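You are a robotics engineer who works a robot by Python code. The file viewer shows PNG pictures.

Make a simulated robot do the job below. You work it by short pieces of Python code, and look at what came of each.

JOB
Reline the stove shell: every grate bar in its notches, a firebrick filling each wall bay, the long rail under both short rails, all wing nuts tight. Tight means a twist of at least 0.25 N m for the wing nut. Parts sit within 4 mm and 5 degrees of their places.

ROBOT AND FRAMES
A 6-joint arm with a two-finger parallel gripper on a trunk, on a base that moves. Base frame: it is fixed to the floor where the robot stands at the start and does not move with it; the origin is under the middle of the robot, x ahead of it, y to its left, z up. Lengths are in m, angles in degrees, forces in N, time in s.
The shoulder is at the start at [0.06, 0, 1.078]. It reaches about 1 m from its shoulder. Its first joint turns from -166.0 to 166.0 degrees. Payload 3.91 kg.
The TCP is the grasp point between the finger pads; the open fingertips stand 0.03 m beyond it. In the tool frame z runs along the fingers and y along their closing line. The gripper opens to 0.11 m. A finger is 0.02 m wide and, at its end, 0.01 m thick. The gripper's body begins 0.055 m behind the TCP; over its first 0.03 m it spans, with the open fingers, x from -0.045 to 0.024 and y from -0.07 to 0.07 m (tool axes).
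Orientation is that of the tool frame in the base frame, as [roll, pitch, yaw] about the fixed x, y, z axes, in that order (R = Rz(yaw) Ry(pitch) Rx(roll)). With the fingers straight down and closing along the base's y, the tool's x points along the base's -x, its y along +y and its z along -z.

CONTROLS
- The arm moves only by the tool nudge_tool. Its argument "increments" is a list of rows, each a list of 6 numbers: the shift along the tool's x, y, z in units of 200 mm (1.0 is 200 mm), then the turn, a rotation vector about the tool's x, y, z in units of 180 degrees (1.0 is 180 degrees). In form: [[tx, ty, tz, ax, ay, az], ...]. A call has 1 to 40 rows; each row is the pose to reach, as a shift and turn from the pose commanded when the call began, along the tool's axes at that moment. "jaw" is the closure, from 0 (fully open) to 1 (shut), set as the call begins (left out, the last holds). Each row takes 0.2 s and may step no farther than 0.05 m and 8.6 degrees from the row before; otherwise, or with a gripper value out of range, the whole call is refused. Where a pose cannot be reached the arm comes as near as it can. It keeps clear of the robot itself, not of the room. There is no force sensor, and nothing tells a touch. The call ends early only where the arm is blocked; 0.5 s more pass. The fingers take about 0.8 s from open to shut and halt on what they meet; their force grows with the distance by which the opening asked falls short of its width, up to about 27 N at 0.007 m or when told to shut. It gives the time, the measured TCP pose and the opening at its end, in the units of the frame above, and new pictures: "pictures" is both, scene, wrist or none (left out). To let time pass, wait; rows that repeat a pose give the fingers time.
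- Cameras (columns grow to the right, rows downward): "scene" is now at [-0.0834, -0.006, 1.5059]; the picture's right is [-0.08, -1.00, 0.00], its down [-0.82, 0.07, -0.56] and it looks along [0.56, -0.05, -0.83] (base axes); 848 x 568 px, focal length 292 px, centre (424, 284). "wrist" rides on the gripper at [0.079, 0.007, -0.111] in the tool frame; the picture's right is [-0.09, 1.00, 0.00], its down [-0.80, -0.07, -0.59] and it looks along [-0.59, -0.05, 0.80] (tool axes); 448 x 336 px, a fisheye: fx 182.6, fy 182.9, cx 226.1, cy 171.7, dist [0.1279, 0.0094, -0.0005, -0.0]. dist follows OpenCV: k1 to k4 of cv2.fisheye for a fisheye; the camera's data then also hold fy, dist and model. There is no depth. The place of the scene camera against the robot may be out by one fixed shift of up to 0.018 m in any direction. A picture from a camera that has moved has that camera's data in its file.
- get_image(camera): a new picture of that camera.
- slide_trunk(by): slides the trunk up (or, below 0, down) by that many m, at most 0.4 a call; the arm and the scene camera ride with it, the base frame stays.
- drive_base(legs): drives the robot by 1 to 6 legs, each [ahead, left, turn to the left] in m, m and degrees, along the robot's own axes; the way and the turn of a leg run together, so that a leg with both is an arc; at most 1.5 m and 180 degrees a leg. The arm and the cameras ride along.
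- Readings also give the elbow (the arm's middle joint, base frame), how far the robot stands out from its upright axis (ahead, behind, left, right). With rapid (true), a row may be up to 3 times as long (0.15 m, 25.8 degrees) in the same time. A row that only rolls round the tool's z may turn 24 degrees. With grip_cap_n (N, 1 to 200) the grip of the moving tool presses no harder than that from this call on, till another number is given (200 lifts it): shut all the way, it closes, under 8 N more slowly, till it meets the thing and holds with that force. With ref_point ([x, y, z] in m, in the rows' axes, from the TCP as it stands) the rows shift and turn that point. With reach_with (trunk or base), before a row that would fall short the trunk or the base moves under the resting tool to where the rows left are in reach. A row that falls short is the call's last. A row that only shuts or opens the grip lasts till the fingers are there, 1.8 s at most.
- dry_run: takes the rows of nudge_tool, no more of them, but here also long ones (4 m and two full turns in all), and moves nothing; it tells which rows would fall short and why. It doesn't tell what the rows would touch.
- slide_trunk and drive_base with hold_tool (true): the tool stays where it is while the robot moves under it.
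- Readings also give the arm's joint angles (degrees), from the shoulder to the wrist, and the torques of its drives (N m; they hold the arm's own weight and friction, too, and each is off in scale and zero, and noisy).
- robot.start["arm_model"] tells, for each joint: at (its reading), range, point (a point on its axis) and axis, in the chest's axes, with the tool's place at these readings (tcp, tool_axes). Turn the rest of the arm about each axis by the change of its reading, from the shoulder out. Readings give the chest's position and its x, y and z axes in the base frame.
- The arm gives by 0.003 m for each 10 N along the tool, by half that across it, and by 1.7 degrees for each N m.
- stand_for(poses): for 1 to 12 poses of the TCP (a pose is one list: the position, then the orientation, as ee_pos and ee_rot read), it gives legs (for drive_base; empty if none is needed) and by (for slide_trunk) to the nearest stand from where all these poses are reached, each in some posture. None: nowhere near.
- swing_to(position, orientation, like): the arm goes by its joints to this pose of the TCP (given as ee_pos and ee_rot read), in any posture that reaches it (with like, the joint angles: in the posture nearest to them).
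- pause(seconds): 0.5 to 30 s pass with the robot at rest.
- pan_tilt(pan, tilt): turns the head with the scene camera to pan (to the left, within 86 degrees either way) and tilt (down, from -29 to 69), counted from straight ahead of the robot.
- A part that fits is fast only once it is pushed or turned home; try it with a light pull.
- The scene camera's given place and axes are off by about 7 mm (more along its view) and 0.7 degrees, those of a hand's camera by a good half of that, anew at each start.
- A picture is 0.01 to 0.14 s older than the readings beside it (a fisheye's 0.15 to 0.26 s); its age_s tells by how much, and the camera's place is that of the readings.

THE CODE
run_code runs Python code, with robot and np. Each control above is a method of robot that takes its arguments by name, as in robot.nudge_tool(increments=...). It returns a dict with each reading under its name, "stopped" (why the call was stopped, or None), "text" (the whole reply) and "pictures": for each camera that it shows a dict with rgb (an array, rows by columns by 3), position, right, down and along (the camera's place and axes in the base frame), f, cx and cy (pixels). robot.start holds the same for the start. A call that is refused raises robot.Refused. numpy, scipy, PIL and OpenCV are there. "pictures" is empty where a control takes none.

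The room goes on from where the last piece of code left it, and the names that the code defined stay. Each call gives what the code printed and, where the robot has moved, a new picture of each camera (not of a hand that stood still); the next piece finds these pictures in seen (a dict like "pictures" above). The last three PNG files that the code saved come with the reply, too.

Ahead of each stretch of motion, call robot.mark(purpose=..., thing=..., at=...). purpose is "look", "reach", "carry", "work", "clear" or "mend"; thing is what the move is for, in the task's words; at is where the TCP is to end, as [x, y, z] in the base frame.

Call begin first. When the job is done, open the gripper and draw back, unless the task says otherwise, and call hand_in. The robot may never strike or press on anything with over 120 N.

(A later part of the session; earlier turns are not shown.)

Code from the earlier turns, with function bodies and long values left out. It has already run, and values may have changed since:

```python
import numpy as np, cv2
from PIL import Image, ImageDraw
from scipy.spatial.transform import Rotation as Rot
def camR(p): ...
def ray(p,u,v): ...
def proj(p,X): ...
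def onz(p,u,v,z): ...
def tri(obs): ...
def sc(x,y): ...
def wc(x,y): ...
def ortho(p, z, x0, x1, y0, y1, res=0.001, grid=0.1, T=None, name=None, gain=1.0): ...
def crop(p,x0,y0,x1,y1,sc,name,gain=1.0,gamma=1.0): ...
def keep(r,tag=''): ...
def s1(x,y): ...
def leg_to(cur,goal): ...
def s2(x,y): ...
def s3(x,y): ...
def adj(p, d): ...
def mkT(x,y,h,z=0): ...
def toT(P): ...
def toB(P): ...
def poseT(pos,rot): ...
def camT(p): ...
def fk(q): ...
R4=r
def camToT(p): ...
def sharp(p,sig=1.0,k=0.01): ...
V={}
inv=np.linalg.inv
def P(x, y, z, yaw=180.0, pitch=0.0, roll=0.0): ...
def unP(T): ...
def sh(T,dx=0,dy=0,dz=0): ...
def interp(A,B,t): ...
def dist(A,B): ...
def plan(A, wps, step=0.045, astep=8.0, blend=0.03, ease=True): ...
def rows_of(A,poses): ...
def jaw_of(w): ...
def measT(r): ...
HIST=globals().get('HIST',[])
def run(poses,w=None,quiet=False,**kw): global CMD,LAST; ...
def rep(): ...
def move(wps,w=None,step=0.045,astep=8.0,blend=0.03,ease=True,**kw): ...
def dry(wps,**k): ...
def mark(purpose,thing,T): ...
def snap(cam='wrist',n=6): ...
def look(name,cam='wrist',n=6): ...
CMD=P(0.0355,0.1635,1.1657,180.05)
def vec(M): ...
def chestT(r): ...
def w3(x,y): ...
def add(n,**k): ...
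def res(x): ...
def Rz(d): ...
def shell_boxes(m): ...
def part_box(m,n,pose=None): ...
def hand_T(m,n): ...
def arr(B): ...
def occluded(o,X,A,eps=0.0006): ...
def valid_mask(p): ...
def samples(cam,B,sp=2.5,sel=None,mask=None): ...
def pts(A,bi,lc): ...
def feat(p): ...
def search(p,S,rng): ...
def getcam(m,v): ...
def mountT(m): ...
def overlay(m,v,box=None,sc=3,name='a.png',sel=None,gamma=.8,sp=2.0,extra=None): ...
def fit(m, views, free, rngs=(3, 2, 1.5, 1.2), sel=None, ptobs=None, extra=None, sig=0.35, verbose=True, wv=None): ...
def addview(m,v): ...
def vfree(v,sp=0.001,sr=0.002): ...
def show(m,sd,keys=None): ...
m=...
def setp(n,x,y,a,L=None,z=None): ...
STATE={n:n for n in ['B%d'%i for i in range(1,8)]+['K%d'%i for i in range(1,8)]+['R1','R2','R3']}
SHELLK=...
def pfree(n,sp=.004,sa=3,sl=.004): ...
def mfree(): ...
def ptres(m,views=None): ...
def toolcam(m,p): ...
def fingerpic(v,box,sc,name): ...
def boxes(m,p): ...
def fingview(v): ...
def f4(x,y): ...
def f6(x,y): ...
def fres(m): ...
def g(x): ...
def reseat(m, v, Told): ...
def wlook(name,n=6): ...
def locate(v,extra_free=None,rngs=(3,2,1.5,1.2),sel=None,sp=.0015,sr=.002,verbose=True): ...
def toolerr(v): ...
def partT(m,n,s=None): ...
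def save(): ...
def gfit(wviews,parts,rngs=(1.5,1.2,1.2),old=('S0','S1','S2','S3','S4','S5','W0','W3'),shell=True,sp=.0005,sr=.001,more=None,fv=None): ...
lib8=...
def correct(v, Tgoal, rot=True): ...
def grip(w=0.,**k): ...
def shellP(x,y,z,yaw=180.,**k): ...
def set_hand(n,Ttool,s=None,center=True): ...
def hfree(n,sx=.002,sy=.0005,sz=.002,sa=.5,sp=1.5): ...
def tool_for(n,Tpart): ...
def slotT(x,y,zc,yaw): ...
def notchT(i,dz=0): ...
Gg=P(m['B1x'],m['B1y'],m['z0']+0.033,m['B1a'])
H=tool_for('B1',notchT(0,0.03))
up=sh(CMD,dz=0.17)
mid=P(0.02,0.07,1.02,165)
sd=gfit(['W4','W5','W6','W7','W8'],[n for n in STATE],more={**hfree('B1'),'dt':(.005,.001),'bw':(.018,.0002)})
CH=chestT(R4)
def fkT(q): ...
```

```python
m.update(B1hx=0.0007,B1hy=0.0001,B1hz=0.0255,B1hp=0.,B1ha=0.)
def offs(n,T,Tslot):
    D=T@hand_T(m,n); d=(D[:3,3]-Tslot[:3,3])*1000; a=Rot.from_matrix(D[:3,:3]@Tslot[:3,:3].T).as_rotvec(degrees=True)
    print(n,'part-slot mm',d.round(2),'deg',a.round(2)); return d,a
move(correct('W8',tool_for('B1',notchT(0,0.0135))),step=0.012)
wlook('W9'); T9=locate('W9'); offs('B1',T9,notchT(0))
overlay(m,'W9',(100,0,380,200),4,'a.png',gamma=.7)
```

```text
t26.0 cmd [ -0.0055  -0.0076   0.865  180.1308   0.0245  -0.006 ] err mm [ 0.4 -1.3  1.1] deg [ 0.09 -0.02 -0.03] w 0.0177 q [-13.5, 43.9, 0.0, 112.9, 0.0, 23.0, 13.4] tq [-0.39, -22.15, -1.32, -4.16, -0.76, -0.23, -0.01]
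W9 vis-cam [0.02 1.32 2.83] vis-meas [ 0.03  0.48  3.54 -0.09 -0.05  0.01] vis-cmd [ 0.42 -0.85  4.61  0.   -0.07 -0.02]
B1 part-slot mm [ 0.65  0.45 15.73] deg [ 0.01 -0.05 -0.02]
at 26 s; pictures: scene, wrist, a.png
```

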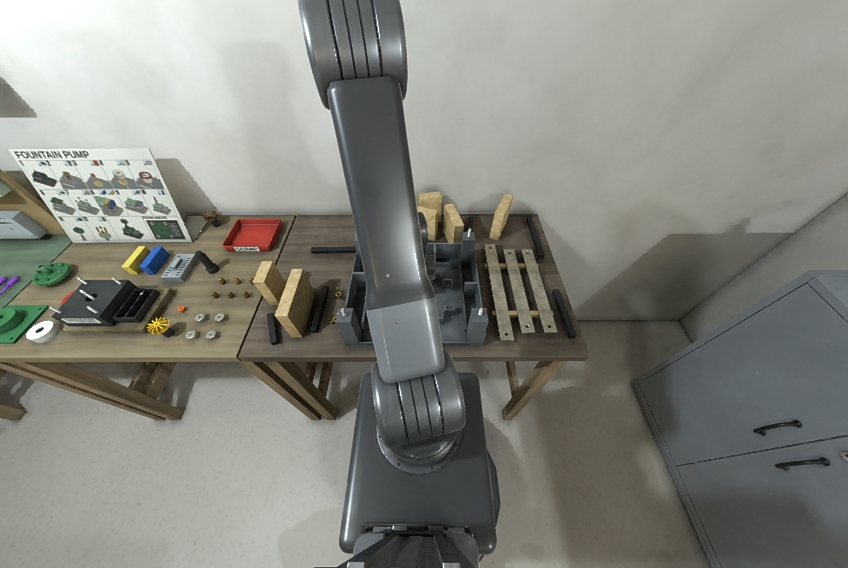

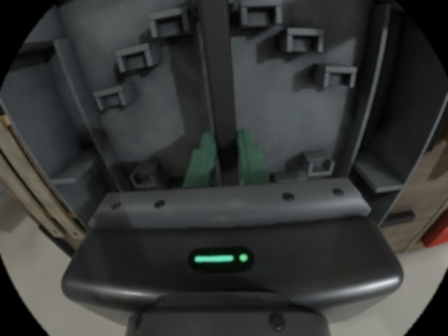

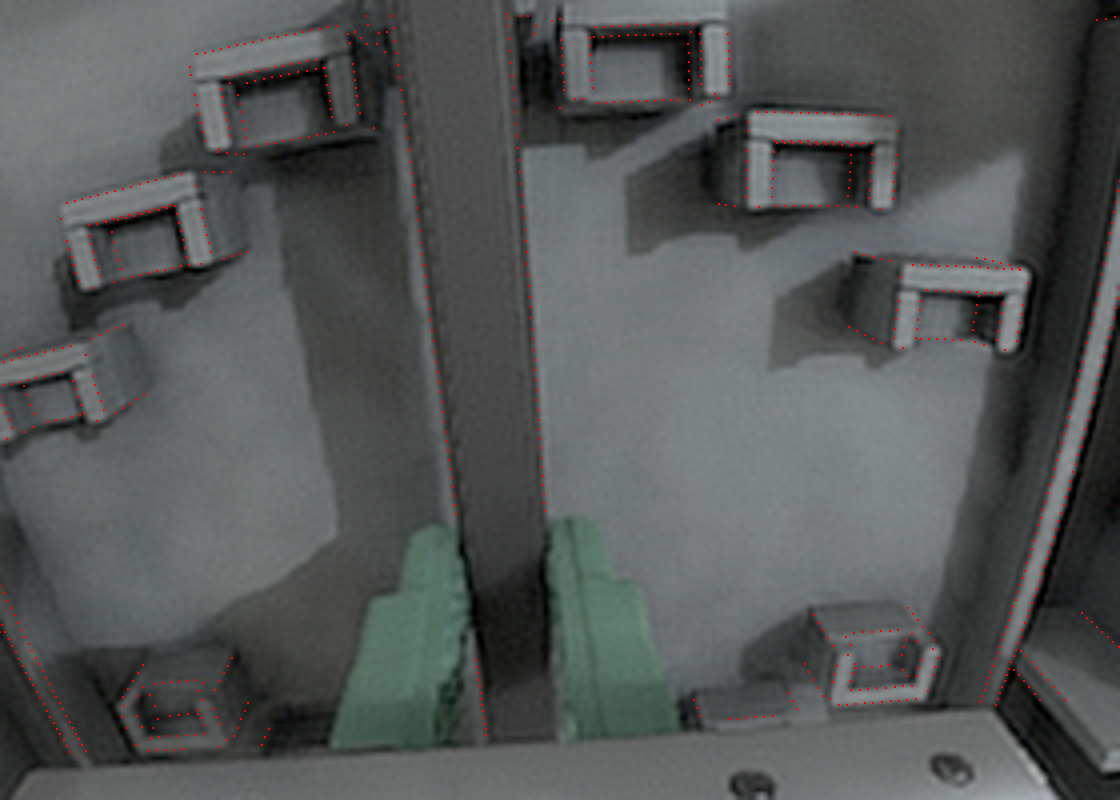

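```python
wlook('W9b'); locate('W9b')
for v in('W9','W9b'): print(v,V[v]['age_s'],V[v]['position'],'vis-fk',((getcam(m,v)['toolT']-fkT(V[v]['q']))[:3,3]*1000).round(1))
print(np.std(V['W9']['f32']-V['W9b']['f32']),np.std(V['W9']['f32']-seen['wrist']['rgb']))
```

```text
W9b vis-cam [0.05 1.34 2.82] vis-meas [ 0.06  0.5   3.54 -0.09 -0.02  0.01] vis-cmd [ 0.45 -0.83  4.61  0.   -0.05 -0.02]
W9 0.216 [-0.0841 -0.0033  0.9775] vis-fk [1.2 1.1 2.5]
W9b 0.216 [-0.0841 -0.0033  0.9775] vis-fk [1.2 1.1 2.5]
2.163623 2.4524426
at 26 s; pictures: none, as the robot has not moved
```

```python
LAST=robot.pause(seconds=0.5); rep()
wlook('W10'); T10=locate('W10'); offs('B1',T10,notchT(0))
for v in('W9b','W10'): print(v,V[v]['age_s'],V[v]['position'],'vis-fk',((getcam(m,v)['toolT']-fkT(V[v]['q']))[:3,3]*1000).round(1))
```

```text
t26.5 cmd [ -0.0055  -0.0076   0.865  180.1308   0.0245  -0.006 ] err mm [ 0.2 -1.4  1.4] deg [ 0.09 -0.02 -0.03] w 0.0177 q [-13.5, 43.8, 0.0, 112.9, 0.0, 23.1, 13.4] tq [-0.08, -21.44, -1.27, -4.46, -0.66, -0.1, 0.03]
W10 vis-cam [ 0.44  0.94 -0.05] vis-meas [ 0.45  0.2   0.65 -0.08 -0.07 -0.01] vis-cmd [ 0.62 -1.19  2.02  0.01 -0.09 -0.04]
B1 part-slot mm [ 0.86  0.11 13.14] deg [ 0.02 -0.07 -0.03]
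W9b 0.216 [-0.0841 -0.0033  0.9775] vis-fk [1.2 1.1 2.5]
W10 0.225 [-0.0843 -0.0033  0.9778] vis-fk [ 1.4  0.8 -0.7]
at 27 s; pictures: scene, wrist
```

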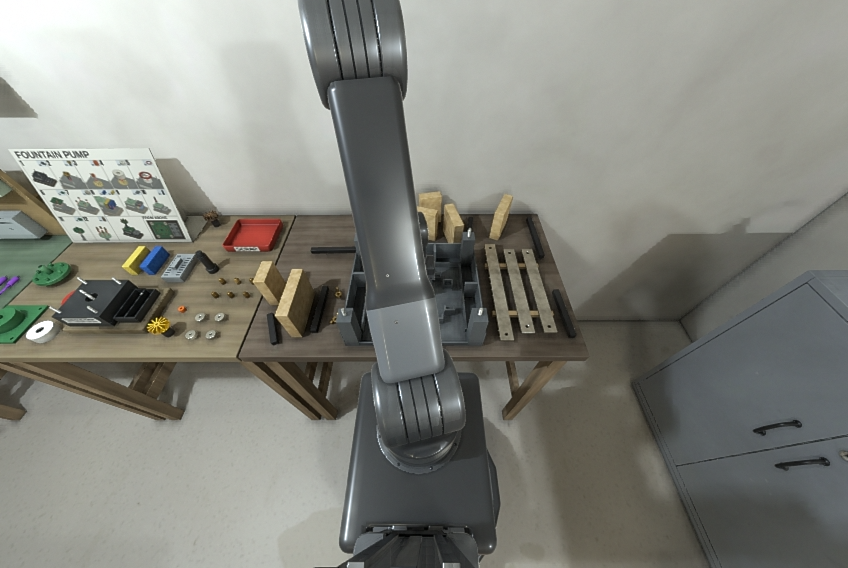

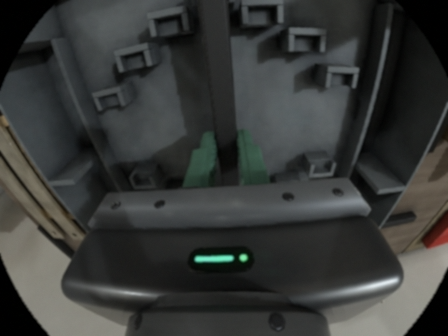

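```python
lib9=r'''
def move(wps,w=None,step=0.045,astep=8.0,blend=0.03,ease=True,settle=True,**kw):
    if not isinstance(wps,list): wps=[wps]
    ps=plan(CMD,wps,step,astep,blend,ease)
    if settle:
        A=ps[-2] if len(ps)>1 else CMD; d,a=dist(A,ps[-1]); f=min(0.1,0.0004/max(d,1e-6),0.15/max(a,1e-6))
        ps=ps[:-1]+[interp(ps[-1],A,f),ps[-1]]
    return run(ps,w,**kw)
'''
open('lib8.py','w').write(lib9); exec(lib9)
move(correct('W10',tool_for('B1',notchT(0,0.0))),step=0.006)
wlook('W11'); T11=locate('W11',hfree('B1',sx=1e-5)); offs('B1',T11,notchT(0))
overlay(m,'W11',(100,0,380,200),4,'a.png',gamma=.7)
```

```text
t27.6 cmd [ -0.0063  -0.0077   0.8519 180.1635   0.0945   0.0108] err mm [-1.5 -0.1  5.4] deg [ 0.11 -0.09 -0.06] w 0.0177 q [-13.8, 45.4, 0.0, 113.0, -0.1, 21.5, 13.7] tq [-0.48, -18.78, -1.29, -3.06, -0.37, -0.25, 0.04]
W11 vis-cam [-1.08  1.57  1.  ] vis-meas [ 1.6  -0.02  0.36 -0.15 -0.13  0.01] vis-cmd [ 0.11 -0.1   5.77 -0.04 -0.22 -0.05]
B1hx=0.0007(0.0) B1hy=0.0003(0.2) B1hz=0.0238(1.4) B1ha=-0.2891(199.2) B1hp=1.4100(1211.6)
B1 part-slot mm [-0.46  1.3   5.4 ] deg [-0.06  1.28  0.27]
at 28 s; pictures: scene, wrist, a.png
```

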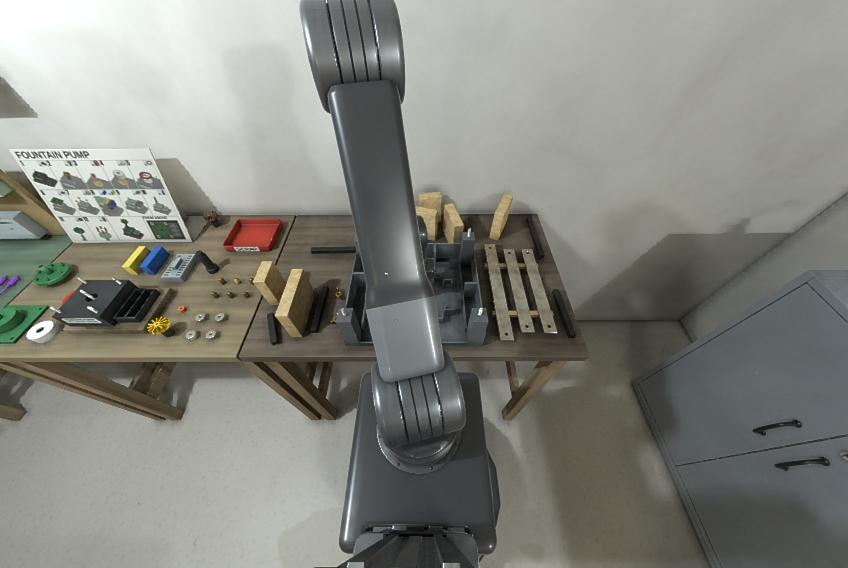

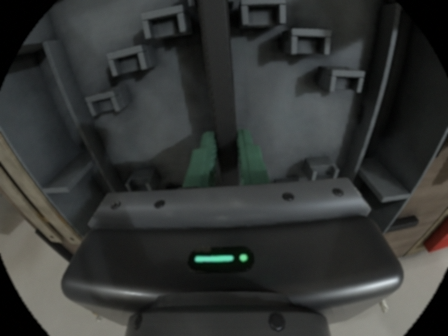

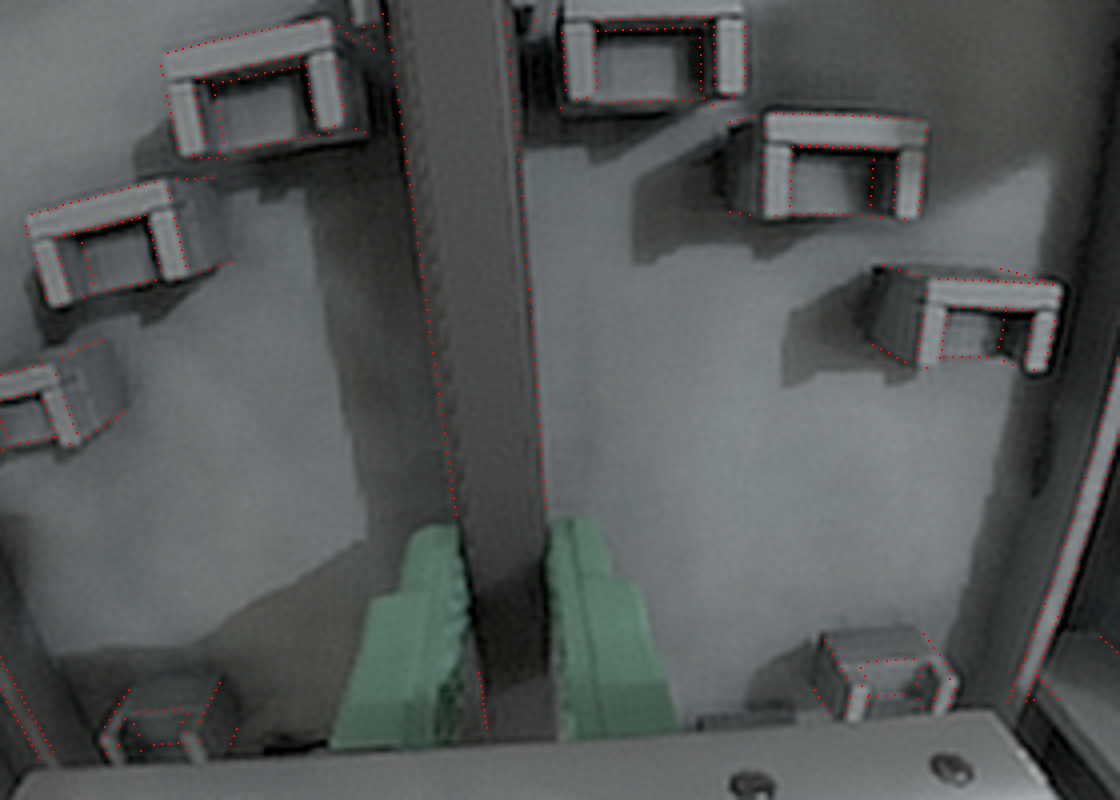

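```python
def rect_tool(v,z,x0,x1,y0,y1,res=0.0002):
    c=toolcam(m,sharp(V[v],1.1,.004)); xs=np.arange(x1,x0,-res); ys=np.arange(y0,y1,res)
    X,Y=np.meshgrid(xs,ys,indexing='ij'); uv=proj(c,np.stack([X,Y,np.full_like(X,z)],-1)).astype(np.float32)
    return cv2.remap(c['f32'],uv[...,0],uv[...,1],cv2.INTER_CUBIC),xs,ys
ims=[]
for v in('W8','W10','W11'):
    im,xs,ys=rect_tool(v,0.0185,-0.04,0.105,-0.025,0.025); ims.append(np.clip(im*2.2,0,255).astype(np.uint8)); o=[]
    for xa in(0.095,0.085,0.07,0.055,0.04,0.025,-0.025):
        pr=im[np.abs(xs-xa)<0.004].mean((0,2)); g=np.abs(np.gradient(pr))
        e=[]
        for s_ in(-1,1):
            k=np.where(np.abs(ys-s_*0.0088)<0.002)[0]; e.append(ys[k[np.argmax(g[k])]]*1000)
        o.append('%.0f:(%.1f,%.1f)'%(xa*1000,*e))
    print(v,*o)
Image.fromarray(np.concatenate(ims,1)).resize((750*3//2,725*3//2)).save('a.png')
```

```text
W8 95:(-9.2,10.2) 85:(-8.4,9.4) 70:(-8.6,8.8) 55:(-8.6,8.8) 40:(-8.6,8.8) 25:(-8.6,8.6) -25:(-8.2,8.2)
W10 95:(-9.2,9.6) 85:(-7.6,9.4) 70:(-7.4,8.8) 55:(-8.4,8.8) 40:(-8.4,8.8) 25:(-8.6,8.8) -25:(-7.8,8.2)
W11 95:(-9.0,9.6) 85:(-9.2,9.4) 70:(-9.2,9.0) 55:(-9.2,9.0) 40:(-9.4,8.8) 25:(-7.2,8.8) -25:(-7.8,8.0)
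at 28 s; pictures: a.png
```

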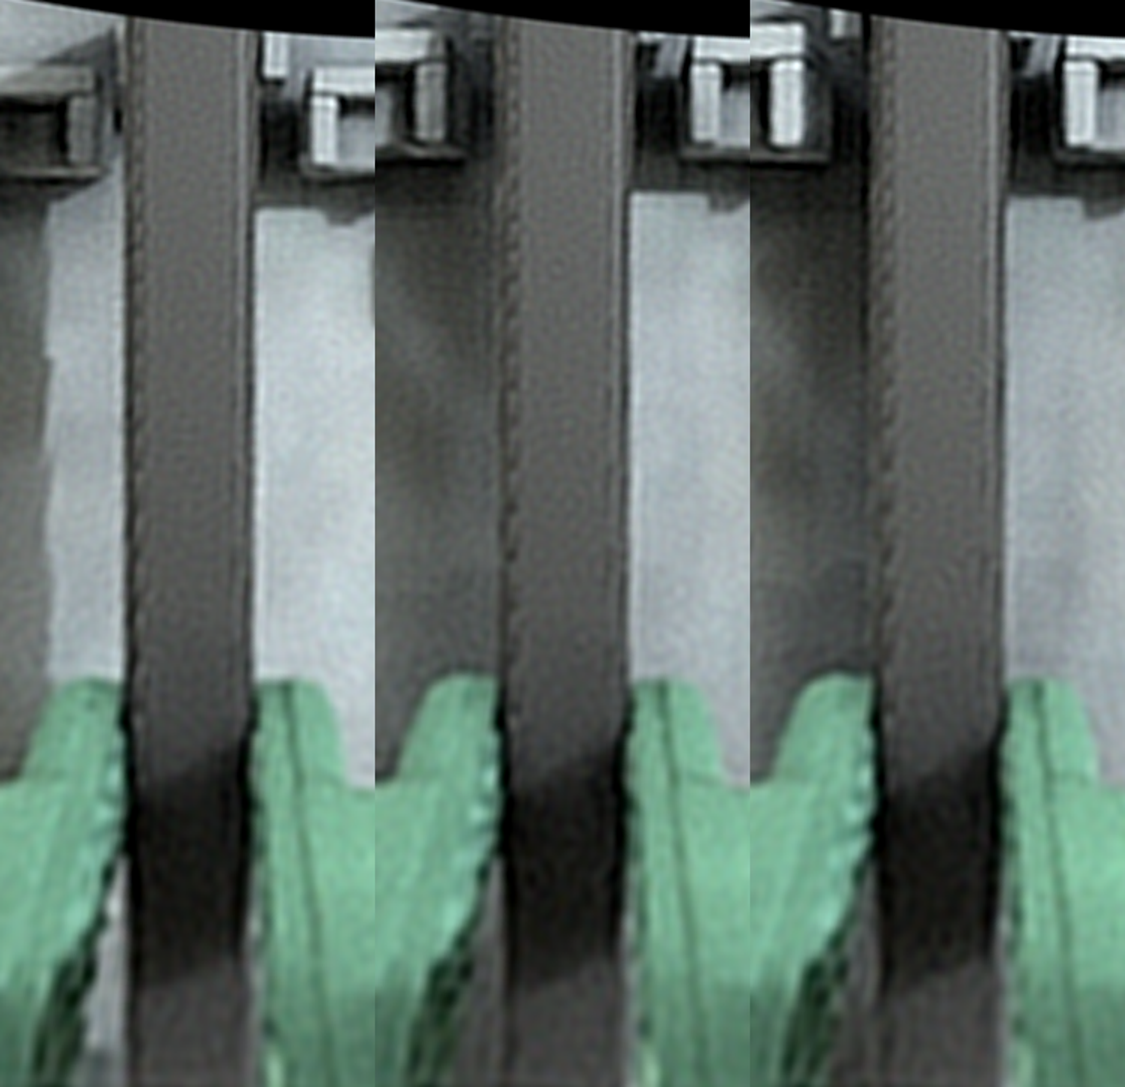

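```python
ims=[]
for v in('W8','W10','W11'):
    c=getcam(m,v); c['rgb']=sharp(V[v],1.1,.01)['rgb']
    im=ortho(c,m['z0']+0.005,-0.125,0.09,-0.075,0.02,0.0002,grid=0.01,gain=2.2); ims.append(np.array(im))
Image.fromarray(np.concatenate(ims,1)).save('a.png')
```

```text
at 28 s; pictures: a.png
```

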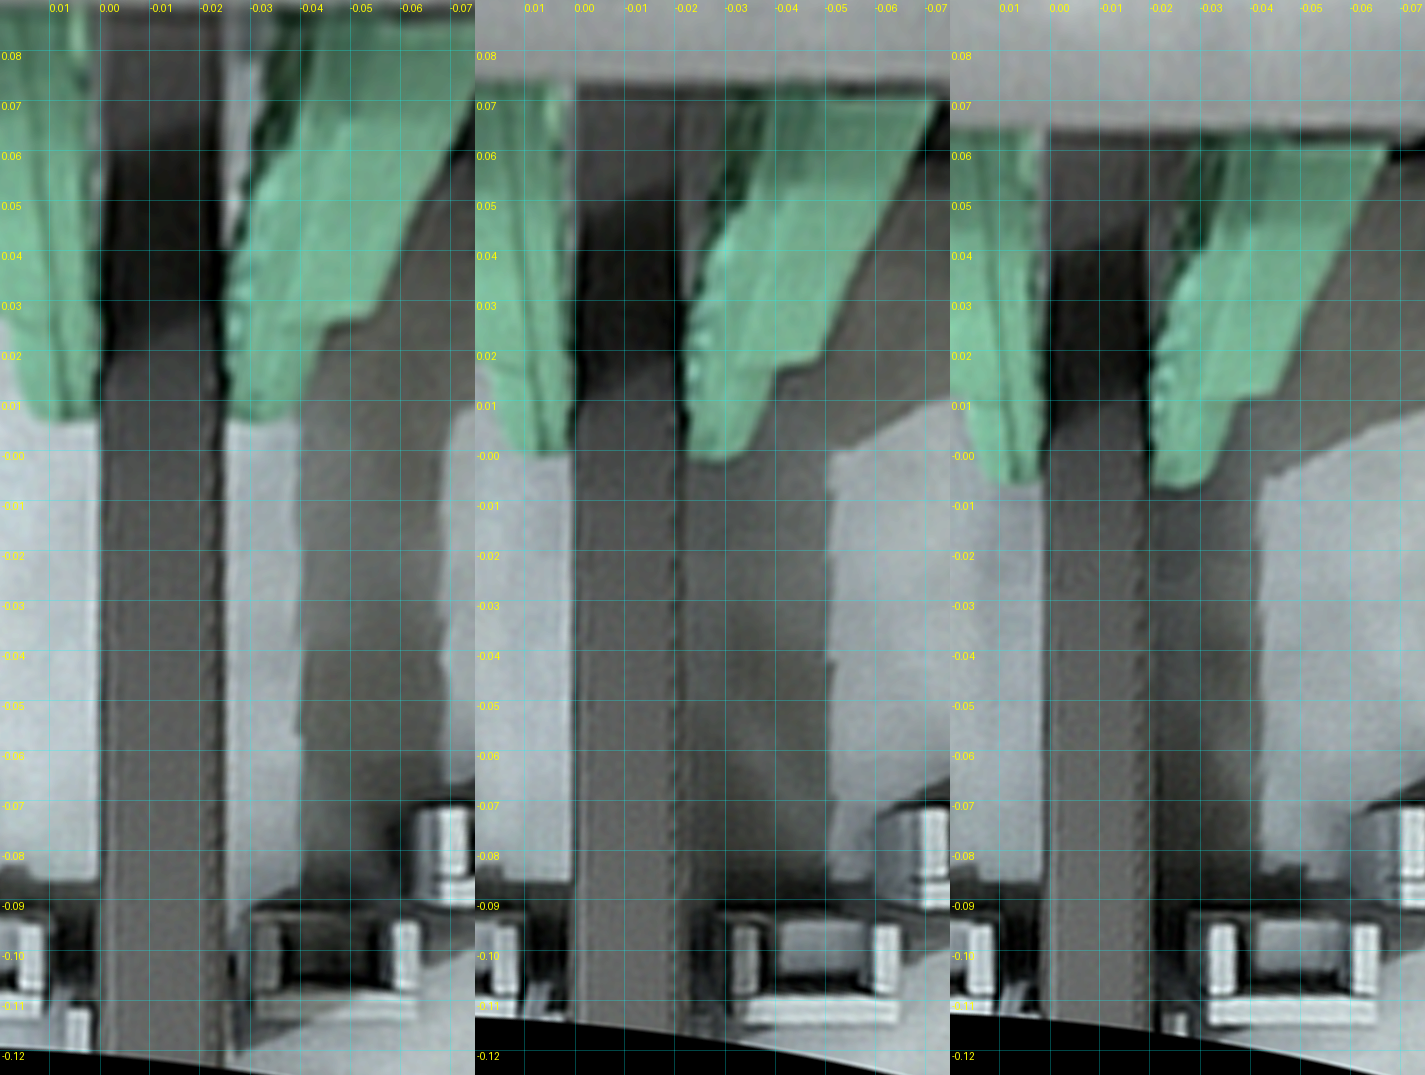

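```python
def place_state(n,Tslot):
    s_=n+'p'; m[s_+'x'],m[s_+'y']=Tslot[:2,3]; m[s_+'a']=np.degrees(np.arctan2(Tslot[1,0],Tslot[0,0]))
    m[s_+'z']=Tslot[2,3]-m['z0']-part_box(m,n)[2][2]; STATE[n]=s_
def plfree(n,sp=.002,sa=1,sz=.003):
    s_=STATE[n]; return {s_+'x':(None,sp),s_+'y':(None,sp),s_+'a':(None,sa),s_+'z':(None,sz)}
mark('clear','grate bar',sh(CMD,dz=0.11))
grip(0.034)
m['sh']=0.0215; place_state('B1',notchT(0))
move([(sh(CMD,dz=0.025),0.025),P(0.0,0.015,0.975,172)])
wlook('W12'); T12=locate('W12',plfree('B1'))
print(notchT(0)[:3,3])
overlay(m,'W12',(60,0,400,200),4,'a.png',gamma=.7)
```

```text
t28.4 cmd [ -0.0063  -0.0077   0.8519 180.1635   0.0945   0.0108] err mm [-1.   0.6  0.7] deg [0.01 0.01 0.04] w 0.0337 q [-13.8, 46.0, 0.0, 113.0, -0.1, 21.0, 13.8] tq [-0.21, -20.3, -1.25, -3.14, -0.5, -0.23, -0.01]
t29.9 cmd [  0.      0.015   0.975 172.     -0.      0.   ] err mm [ 0.2 -1.4 -0.6] deg [-0.23 -0.17 -0.2 ] w 0.0337 q [-17.0, 28.4, 0.0, 109.3, -0.4, 42.1, 25.4] tq [-0.12, -16.55, -0.97, -6.87, -0.81, -0.14, -0.03]
W12 vis-cam [-0.03 -1.2  -0.19] vis-meas [ 0.55  0.17 -0.22  0.04  0.02  0.45] vis-cmd [ 0.79 -1.22 -0.82 -0.18 -0.15  0.25]
B1px=-0.0075(0.3) B1py=-0.0081(0.2) B1pa=-179.5617(159.9) B1pz=0.0211(0.8)
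[-0.0064 -0.0088  0.8314]
at 30 s; pictures: scene, wrist, a.png
```

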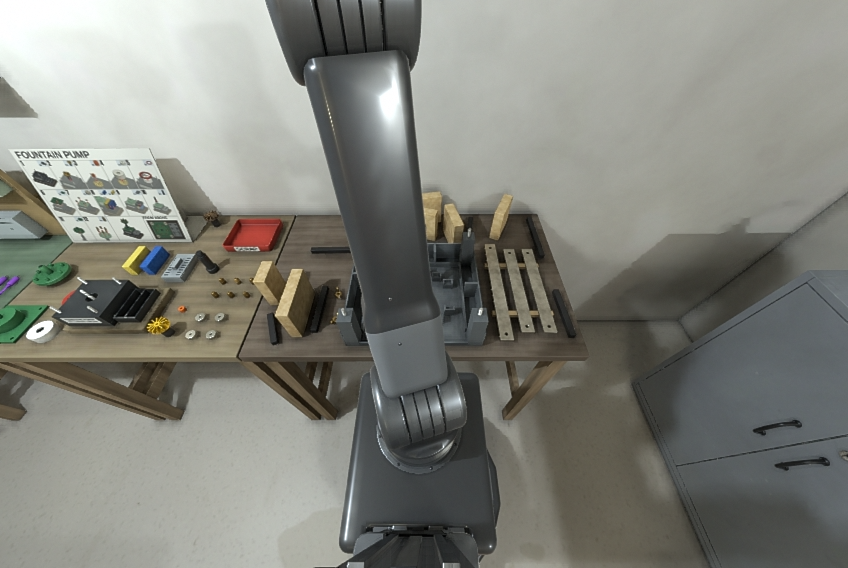

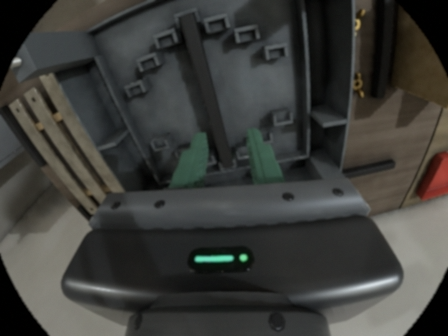

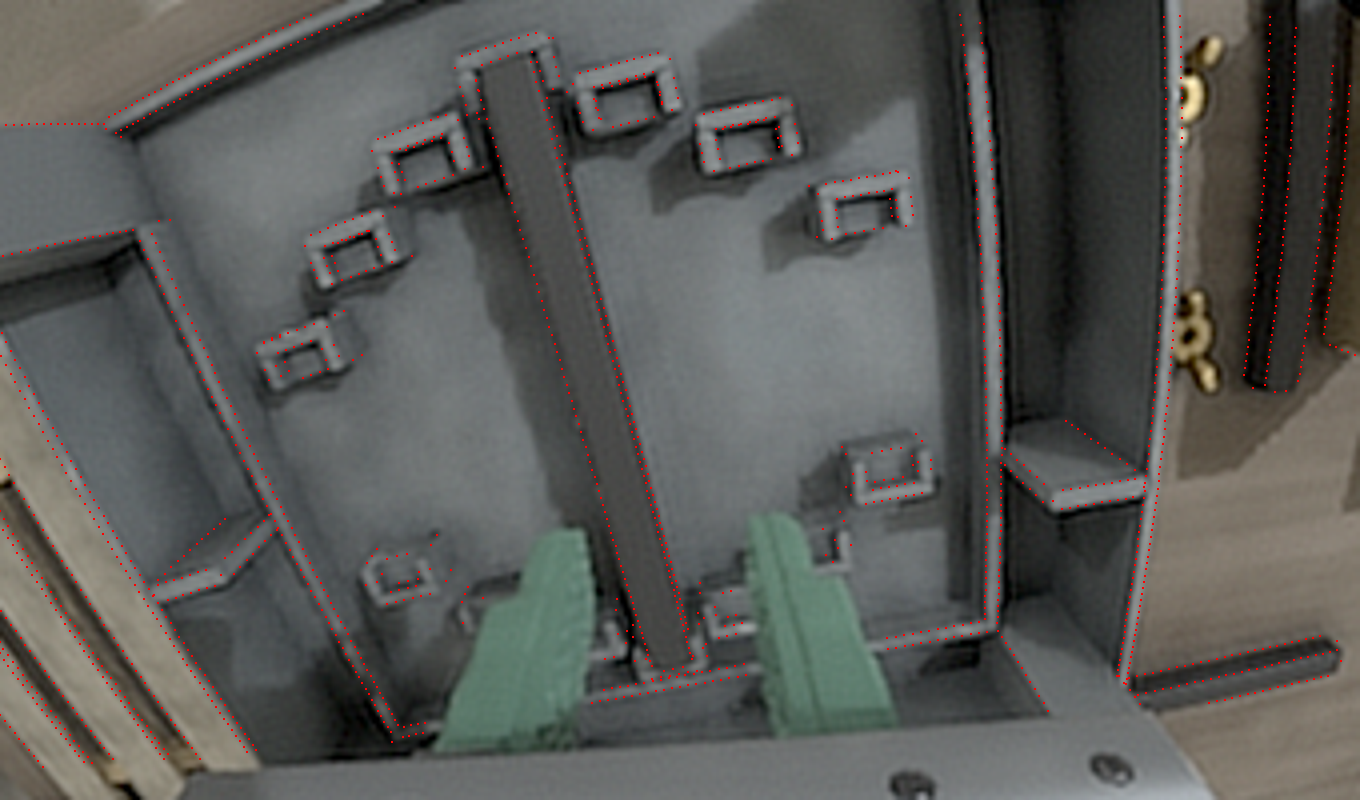

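```python
ims=[]
for v,i,a in [('W11',3,-1),('W11',-3,-1),('W11',2,-1),('W11',-2,-1),('W10',3,1),('W8',3,1),('W12',3,1),('W10',-3,1)]:
    c=getcam(m,v); c['rgb']=sharp(V[v],1.1,.004)['rgb']
    x=m['sx']+m['nx']+a*(m['nL%d'%abs(i)]-0.004); y=m['sy']+i*m['np']; z=m['z0']+m['nh']
    im=ortho(c,z,x-0.02,x+0.01999,y-0.02,y+0.01999,0.000115,grid=0,gain=2.2); d=ImageDraw.Draw(im)
    for s_,col in((0.0185,(255,0,0)),(0.0215,(0,255,0))):
        for dy in(-m['nw'],m['nw']):
            for xx in(m['nL%d'%abs(i)],m['nL%d'%abs(i)]-m['nl']):
                Q=np.array([m['sx']+m['nx']+a*xx,y+dy,m['z0']+s_]); o_=c['position']; Q=o_+(Q-o_)*(z-o_[2])/(Q[2]-o_[2])
                u,w=(y+0.01999-Q[1])/0.000115,(x+0.01999-Q[0])/0.000115; d.ellipse([u-2,w-2,u+2,w+2],fill=col)
    ims.append(np.array(im)[:347,:347])
Image.fromarray(np.concatenate([np.concatenate(ims[:4],1),np.concatenate(ims[4:],1)],0)).save('a.png')
```

```text
at 30 s; pictures: a.png
```

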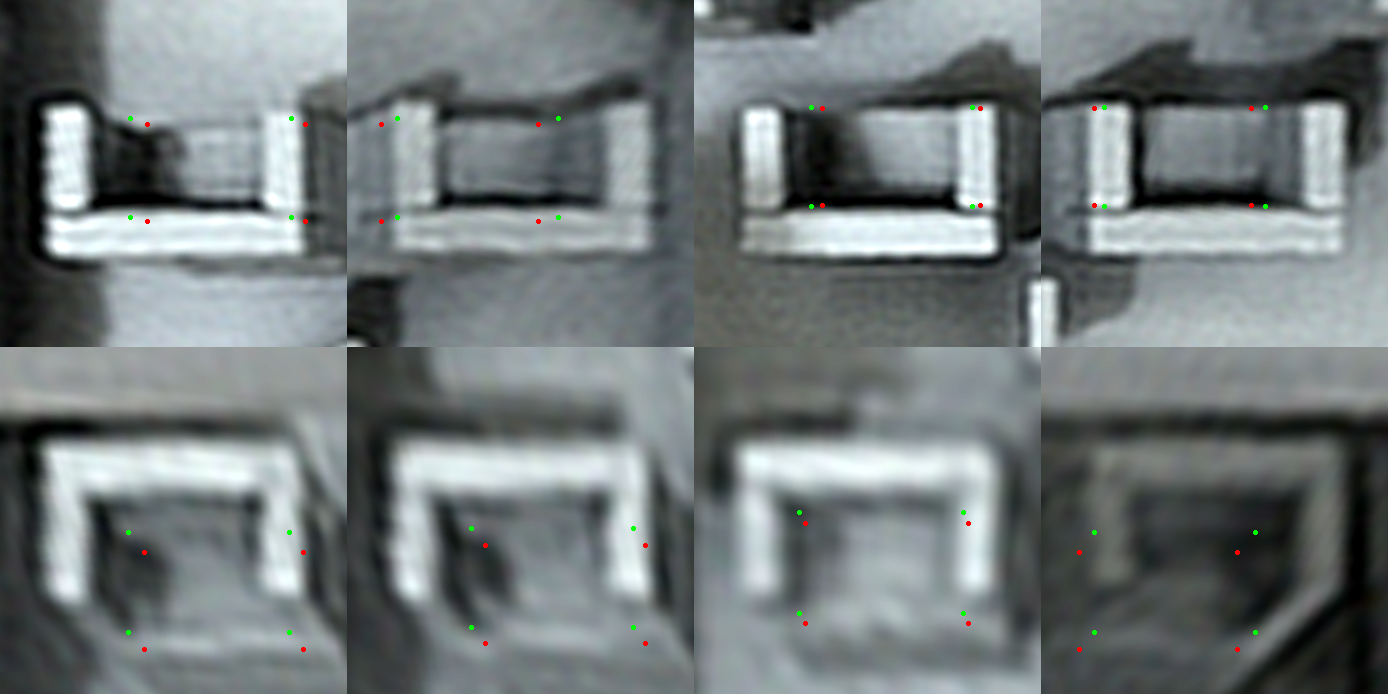

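```python
m['sh']=0.0205
lib10=r'''
def bar_grasp(n,yaw,off=0.,dz=0.0325):
    a=m[n+'a']; a=a+180*np.round((yaw-a)/180)
    d=Rz(a)@[off,0,0]; return P(m[n+'x']+d[0],m[n+'y']+d[1],m['z0']+dz,a)
def after_grip(n,v,hx0=None):
    # picture at the grip: tool from the surroundings, then the part in the hand
    STATE.pop(n); wlook(v); T=locate(v,rngs=(3,2,1.5,1.2)); set_hand(n,T); V[v]['parts']=dict(STATE)
    print('from map',vec(hand_T(m,n)))
    sd=fit(m,[v],{n+'hx':(None,.002),n+'hy':(0,.0003),n+'ha':(0,.2)},rngs=(3,2,1.5),sel=lambda s:s==n,verbose=False); show(m,sd)
    return T
'''
open('lib9.py','w').write(lib10); exec(lib10)
G=bar_grasp('B2',90,0.004); print(unP(G))
mark('reach','grate bar',G)
pre=sh(G,dy=0.0015)
move([P(0.06,0.10,1.02,140),sh(pre,dz=0.16),(sh(pre,dz=0.04),0.04),(pre,0.02)],w=0.036,blend=0.05,settle=False)
grip(0)
after_grip('B2','W13')
overlay(m,'W13',(0,0,448,200),3,'a.png',gamma=.7)
```

```text
[ 0.1927  0.2521  0.8355 91.3967 -0.      0.    ]
t34.3 cmd [ 0.1927  0.2536  0.8355 91.3967 -0.      0.    ] err mm [ 0.7 -3.3  3.5] deg [ 0.1  0.1 -0.1] w 0.0356 q [-32.4, 65.1, 0.0, 62.5, 0.2, 52.3, 121.0] tq [-0.78, -29.38, -0.96, -7.85, -0.91, -0.28, 0.03]
t35.1 cmd [ 0.1927  0.2536  0.8355 91.3967 -0.      0.    ] err mm [ 0.3 -3.2  3.2] deg [-0.   0.1  0. ] w 0.0177 q [-32.4, 65.2, 0.0, 62.5, 0.1, 52.3, 121.0] tq [-0.07, -29.91, -1.64, -8.16, -0.94, -0.17, 0.04]
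W13 vis-cam [1.2  1.07 1.55] vis-meas [ 0.91  0.54  0.42 -0.04  0.05 -0.09] vis-cmd [ 1.18 -2.63  3.66 -0.04  0.15 -0.09]
from map [ -2.83   0.    29.23 180.     0.    -0.06]
B2hx=-0.0026(0.1) B2hy=-0.0002(0.2) B2ha=-0.1431(133.4)
at 35 s; pictures: scene, wrist, a.png
```

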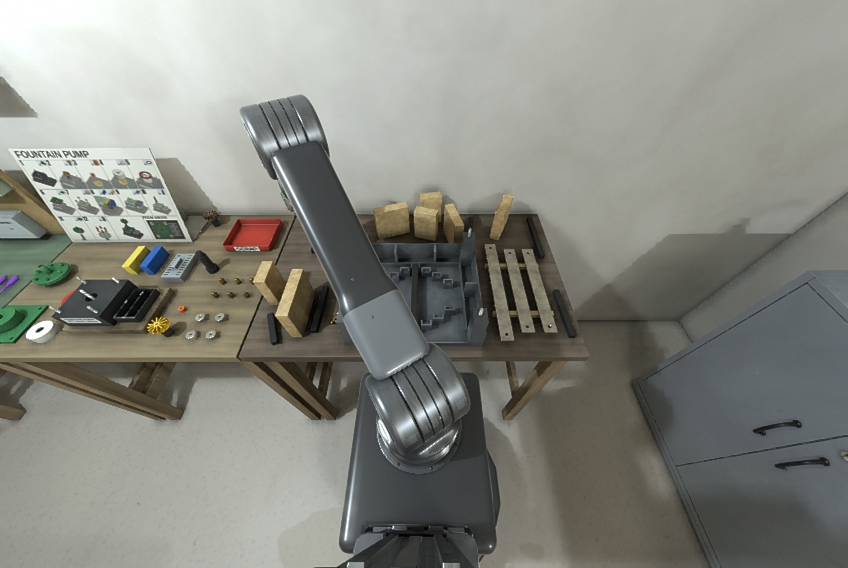

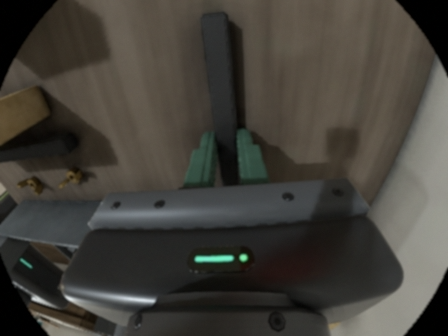

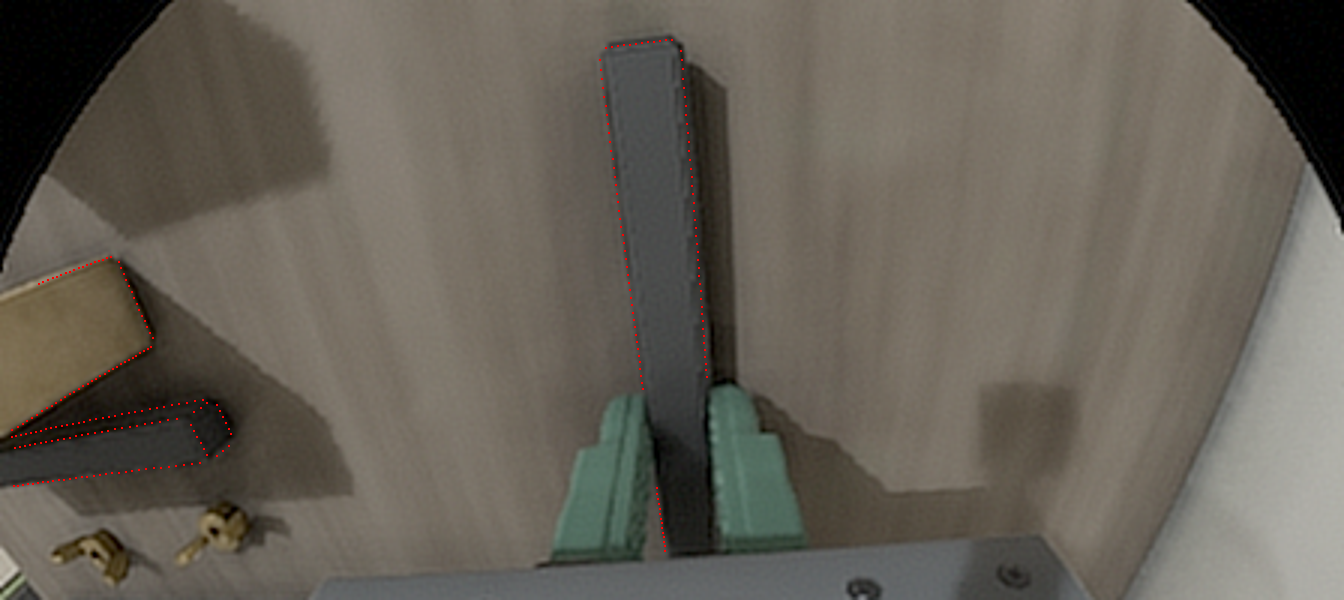

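```python
m['B2hy']=0.; m['B2ha']=0.
H=tool_for('B2',notchT(1,0.013)); H=sh(H,dx=-0.0003,dy=0.0012,dz=-0.001)
mark('carry','grate bar',tool_for('B2',notchT(1)))
move([(sh(CMD,dz=0.02),0.02),sh(CMD,dz=0.17),P(0.04,0.07,1.02,165),sh(H,dz=0.07),(H,0.025)],blend=0.05)
wlook('W14'); T=locate('W14',hfree('B2',sy=.0003,sz=.0005,sp=.3,sa=.2)); offs('B2',T,notchT(1))
overlay(m,'W14',(100,0,380,200),4,'a.png',gamma=.7)
```

```text
t39.3 cmd [ -0.0094   0.0253   0.8716 180.1246  -0.0396   0.    ] err mm [-2.4 -1.3 -1.1] deg [ 0.1  -0.06  0.08] w 0.0177 q [-18.9, 42.9, 0.0, 113.3, 0.0, 23.6, 18.6] tq [0.18, -21.21, -1.33, -4.37, -0.62, -0.2, -0.04]
W14 vis-cam [0.52 0.46 1.26] vis-meas [ 2.    0.49  2.58 -0.14  0.03 -0.04] vis-cmd [-0.36 -0.78  1.45 -0.04 -0.03  0.03]
B2hx=-0.0018(0.1) B2hy=0.0000(0.1) B2hz=0.0290(0.5) B2ha=-0.0321(128.5) B2hp=0.1017(295.0)
B2 part-slot mm [-1.51  0.42 13.63] deg [-0.04  0.04  0.06]
at 39 s; pictures: scene, wrist, a.png
```

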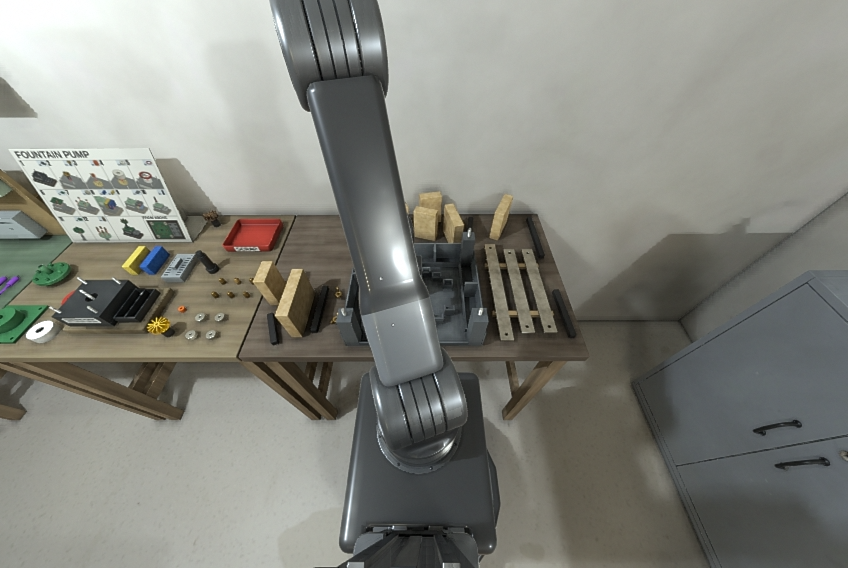

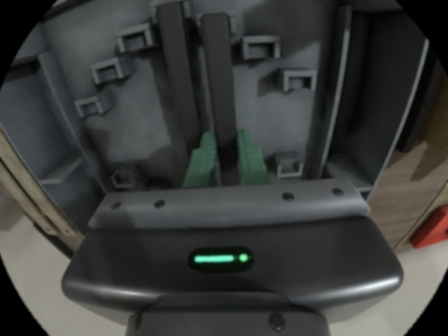

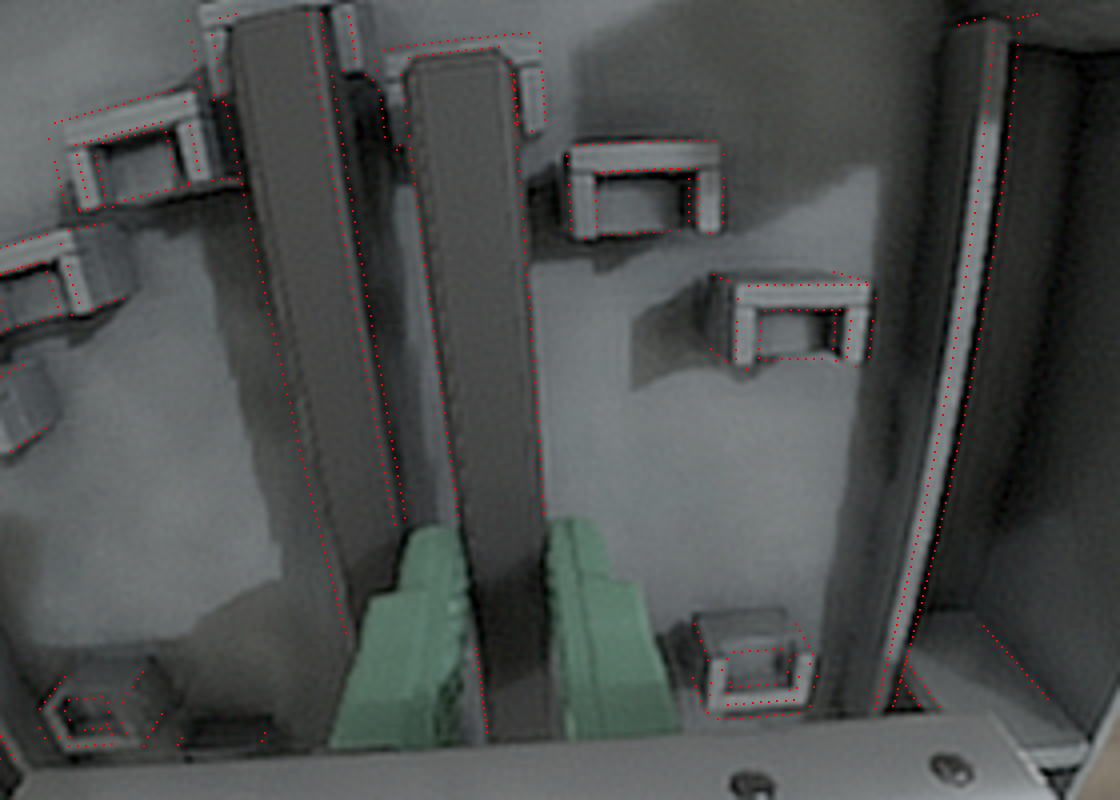

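```python
lib11=r'''
def score(m,v,sel=None):
    cam=getcam(m,v); S=samples(cam,boxes(m,cam),2.5,sel,valid_mask(V[v])); off,w=search(V[v],S,2.0)
    return float((w*np.exp(-.5*(off/.45)**2)).sum()/max(w.sum(),1e-6))
def locate(v,extra_free=None,rngs=(2.5,1.5,1.2),sel=None,sp=.003,sr=.003,verbose=True,starts=None):
    hand=[n for n,s_ in V[v]['parts'].items() if s_=='hand']
    sel0=lambda n:(n not in hand) and (sel is None or sel(n))
    best=None; R=camR(V[v])
    for d in starts or [(0,0,0),(0,0,3),(0,0,6),(0,0,-3),(1.5,1.5,1.5),(-1.5,1.5,1.5),(1.5,-1.5,1.5),(-1.5,-1.5,1.5)]:
        e=np.r_[R@np.array(d)/1000,0,0,0]
        for i in range(6): m[v+'e%d'%i]=e[i]
        fit(m,[v],vfree(v,sp,sr),rngs=(3,2,1.5),sel=sel0,verbose=False); s_=score(m,v,sel0)
        if best is None or s_>best[0]: best=(s_,[m[v+'e%d'%i] for i in range(6)])
    for i in range(6): m[v+'e%d'%i]=best[1][i]
    f=vfree(v,sp,sr); f.update(extra_free or {}); sd=fit(m,[v],f,rngs=rngs,sel=sel,verbose=False)
    if verbose:
        print('score %.2f'%score(m,v),end=' '); toolerr(v)
        if extra_free: show(m,sd,list(extra_free))
    return getcam(m,v)['toolT']
'''
open('lib10.py','w').write(lib11); exec(lib11)
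print(score(m,'W14'),[round(score(m,v),2) for v in('W8','W10','W11','W12','W13')])
T=locate('W14',hfree('B2',sy=.0003,sz=.0005,sp=.3,sa=.2)); offs('B2',T,notchT(1))
print('vis-fk',((T-fkT(V['W14']['q']))[:3,3]*1000).round(1))
overlay(m,'W14',(100,0,380,200),4,'a.png',gamma=.7)
```

```text
0.5596893998987126 [0.71, 0.72, 0.72, 0.69, 0.6]
score 0.74 W14 vis-cam [ 0.47 -0.18  5.5 ] vis-meas [ 1.95 -0.15  6.82 -0.04 -0.01 -0.02] vis-cmd [-0.41 -1.42  5.69  0.06 -0.07  0.05]
B2hx=-0.0018(0.1) B2hy=0.0001(0.1) B2hz=0.0289(0.5) B2ha=-0.0380(128.0) B2hp=0.1593(294.9)
B2 part-slot mm [-1.5  -0.14 18.05] deg [0.06 0.05 0.09]
vis-fk [2.2 0.1 4.6]
at 39 s; pictures: a.png
```

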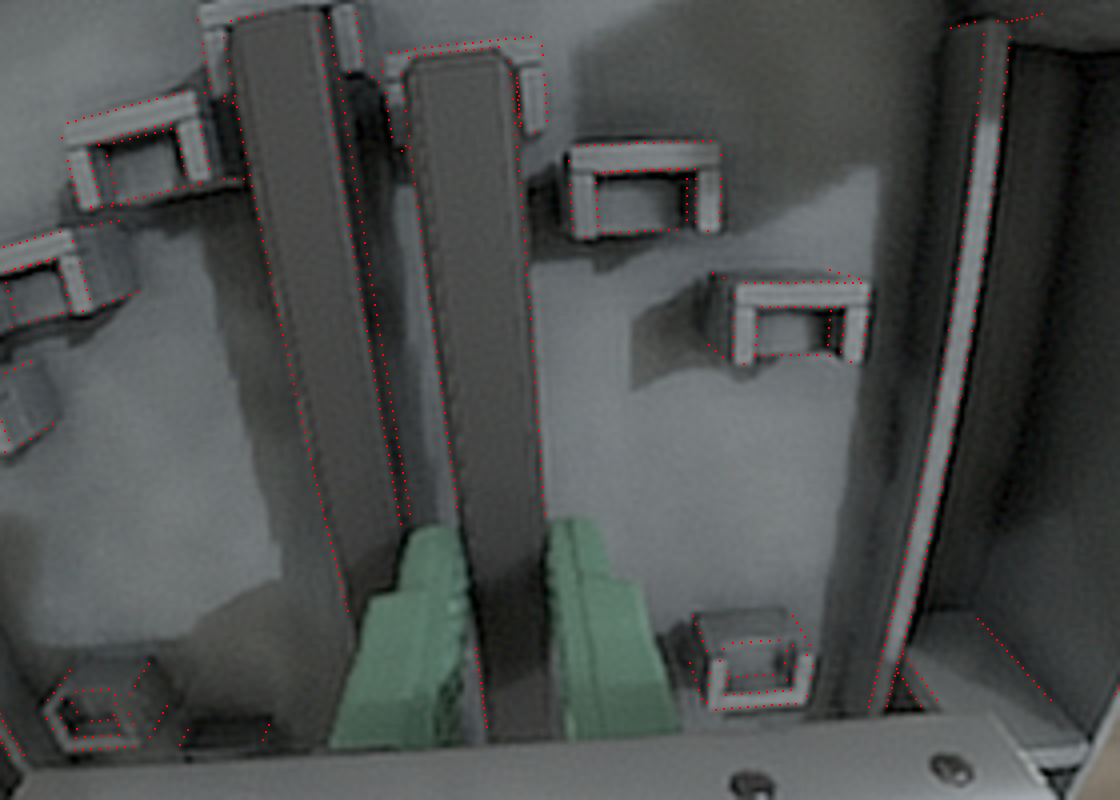

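```python
def settle():
    global LAST
    LAST=robot.pause(seconds=0.5)
move.__defaults__=(None,0.045,8.0,0.03,True,False)
settle()
wlook('W15'); T=locate('W15',hfree('B2',sy=.0003,sz=.0005,sp=.3,sa=.2)); d,a=offs('B2',T,notchT(1)); sc_=score(m,'W15')
if sc_>0.66 and np.abs(d[:2]).max()<3:
    g=correct('W15',tool_for('B2',notchT(1,-0.0008)))
    move([(sh(g,dz=0.0095),0.006),(g,0.006)],ease=False,blend=0.002); settle()
    wlook('W16'); T=locate('W16',hfree('B2',sy=.0003,sz=.0005,sp=.3,sa=.2)); offs('B2',T,notchT(1))
    overlay(m,'W16',(100,0,380,200),4,'a.png',gamma=.7)
```

```text
score 0.74 W15 vis-cam [0.08 0.21 0.4 ] vis-meas [ 1.51  0.22  1.79 -0.04 -0.04 -0.05] vis-cmd [-0.67 -1.2   0.97  0.06 -0.1   0.03]
B2hx=-0.0017(0.1) B2hy=0.0000(0.1) B2hz=0.0287(0.5) B2ha=-0.0911(132.8) B2hp=0.1991(295.4)
B2 part-slot mm [-1.86  0.07 13.45] deg [0.06 0.06 0.12]
t40.5 cmd [ -0.0076   0.0253   0.8574 180.0083  -0.0987   0.0572] err mm [-1.5 -2.1  2.9] deg [ 0.06 -0.    0.19] w 0.0178 q [-18.8, 44.9, 0.0, 113.0, 0.0, 21.9, 18.6] tq [-1.08, -18.56, -1.15, -3.89, -0.36, -0.35, -0.12]
score 0.70 W16 vis-cam [-1.14 -1.01  0.08] vis-meas [ 0.19  1.    0.02 -0.02  0.05 -0.06] vis-cmd [-1.33 -1.08  2.94  0.04  0.04  0.13]
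B2hx=-0.0015(0.1) B2hy=0.0002(0.2) B2hz=0.0287(0.5) B2ha=0.0488(139.8) B2hp=0.1973(295.9)
B2 part-slot mm [-0.89  0.3   1.2 ] deg [-0.02  0.14 -0.03]
at 41 s; pictures: scene, wrist, a.png
```

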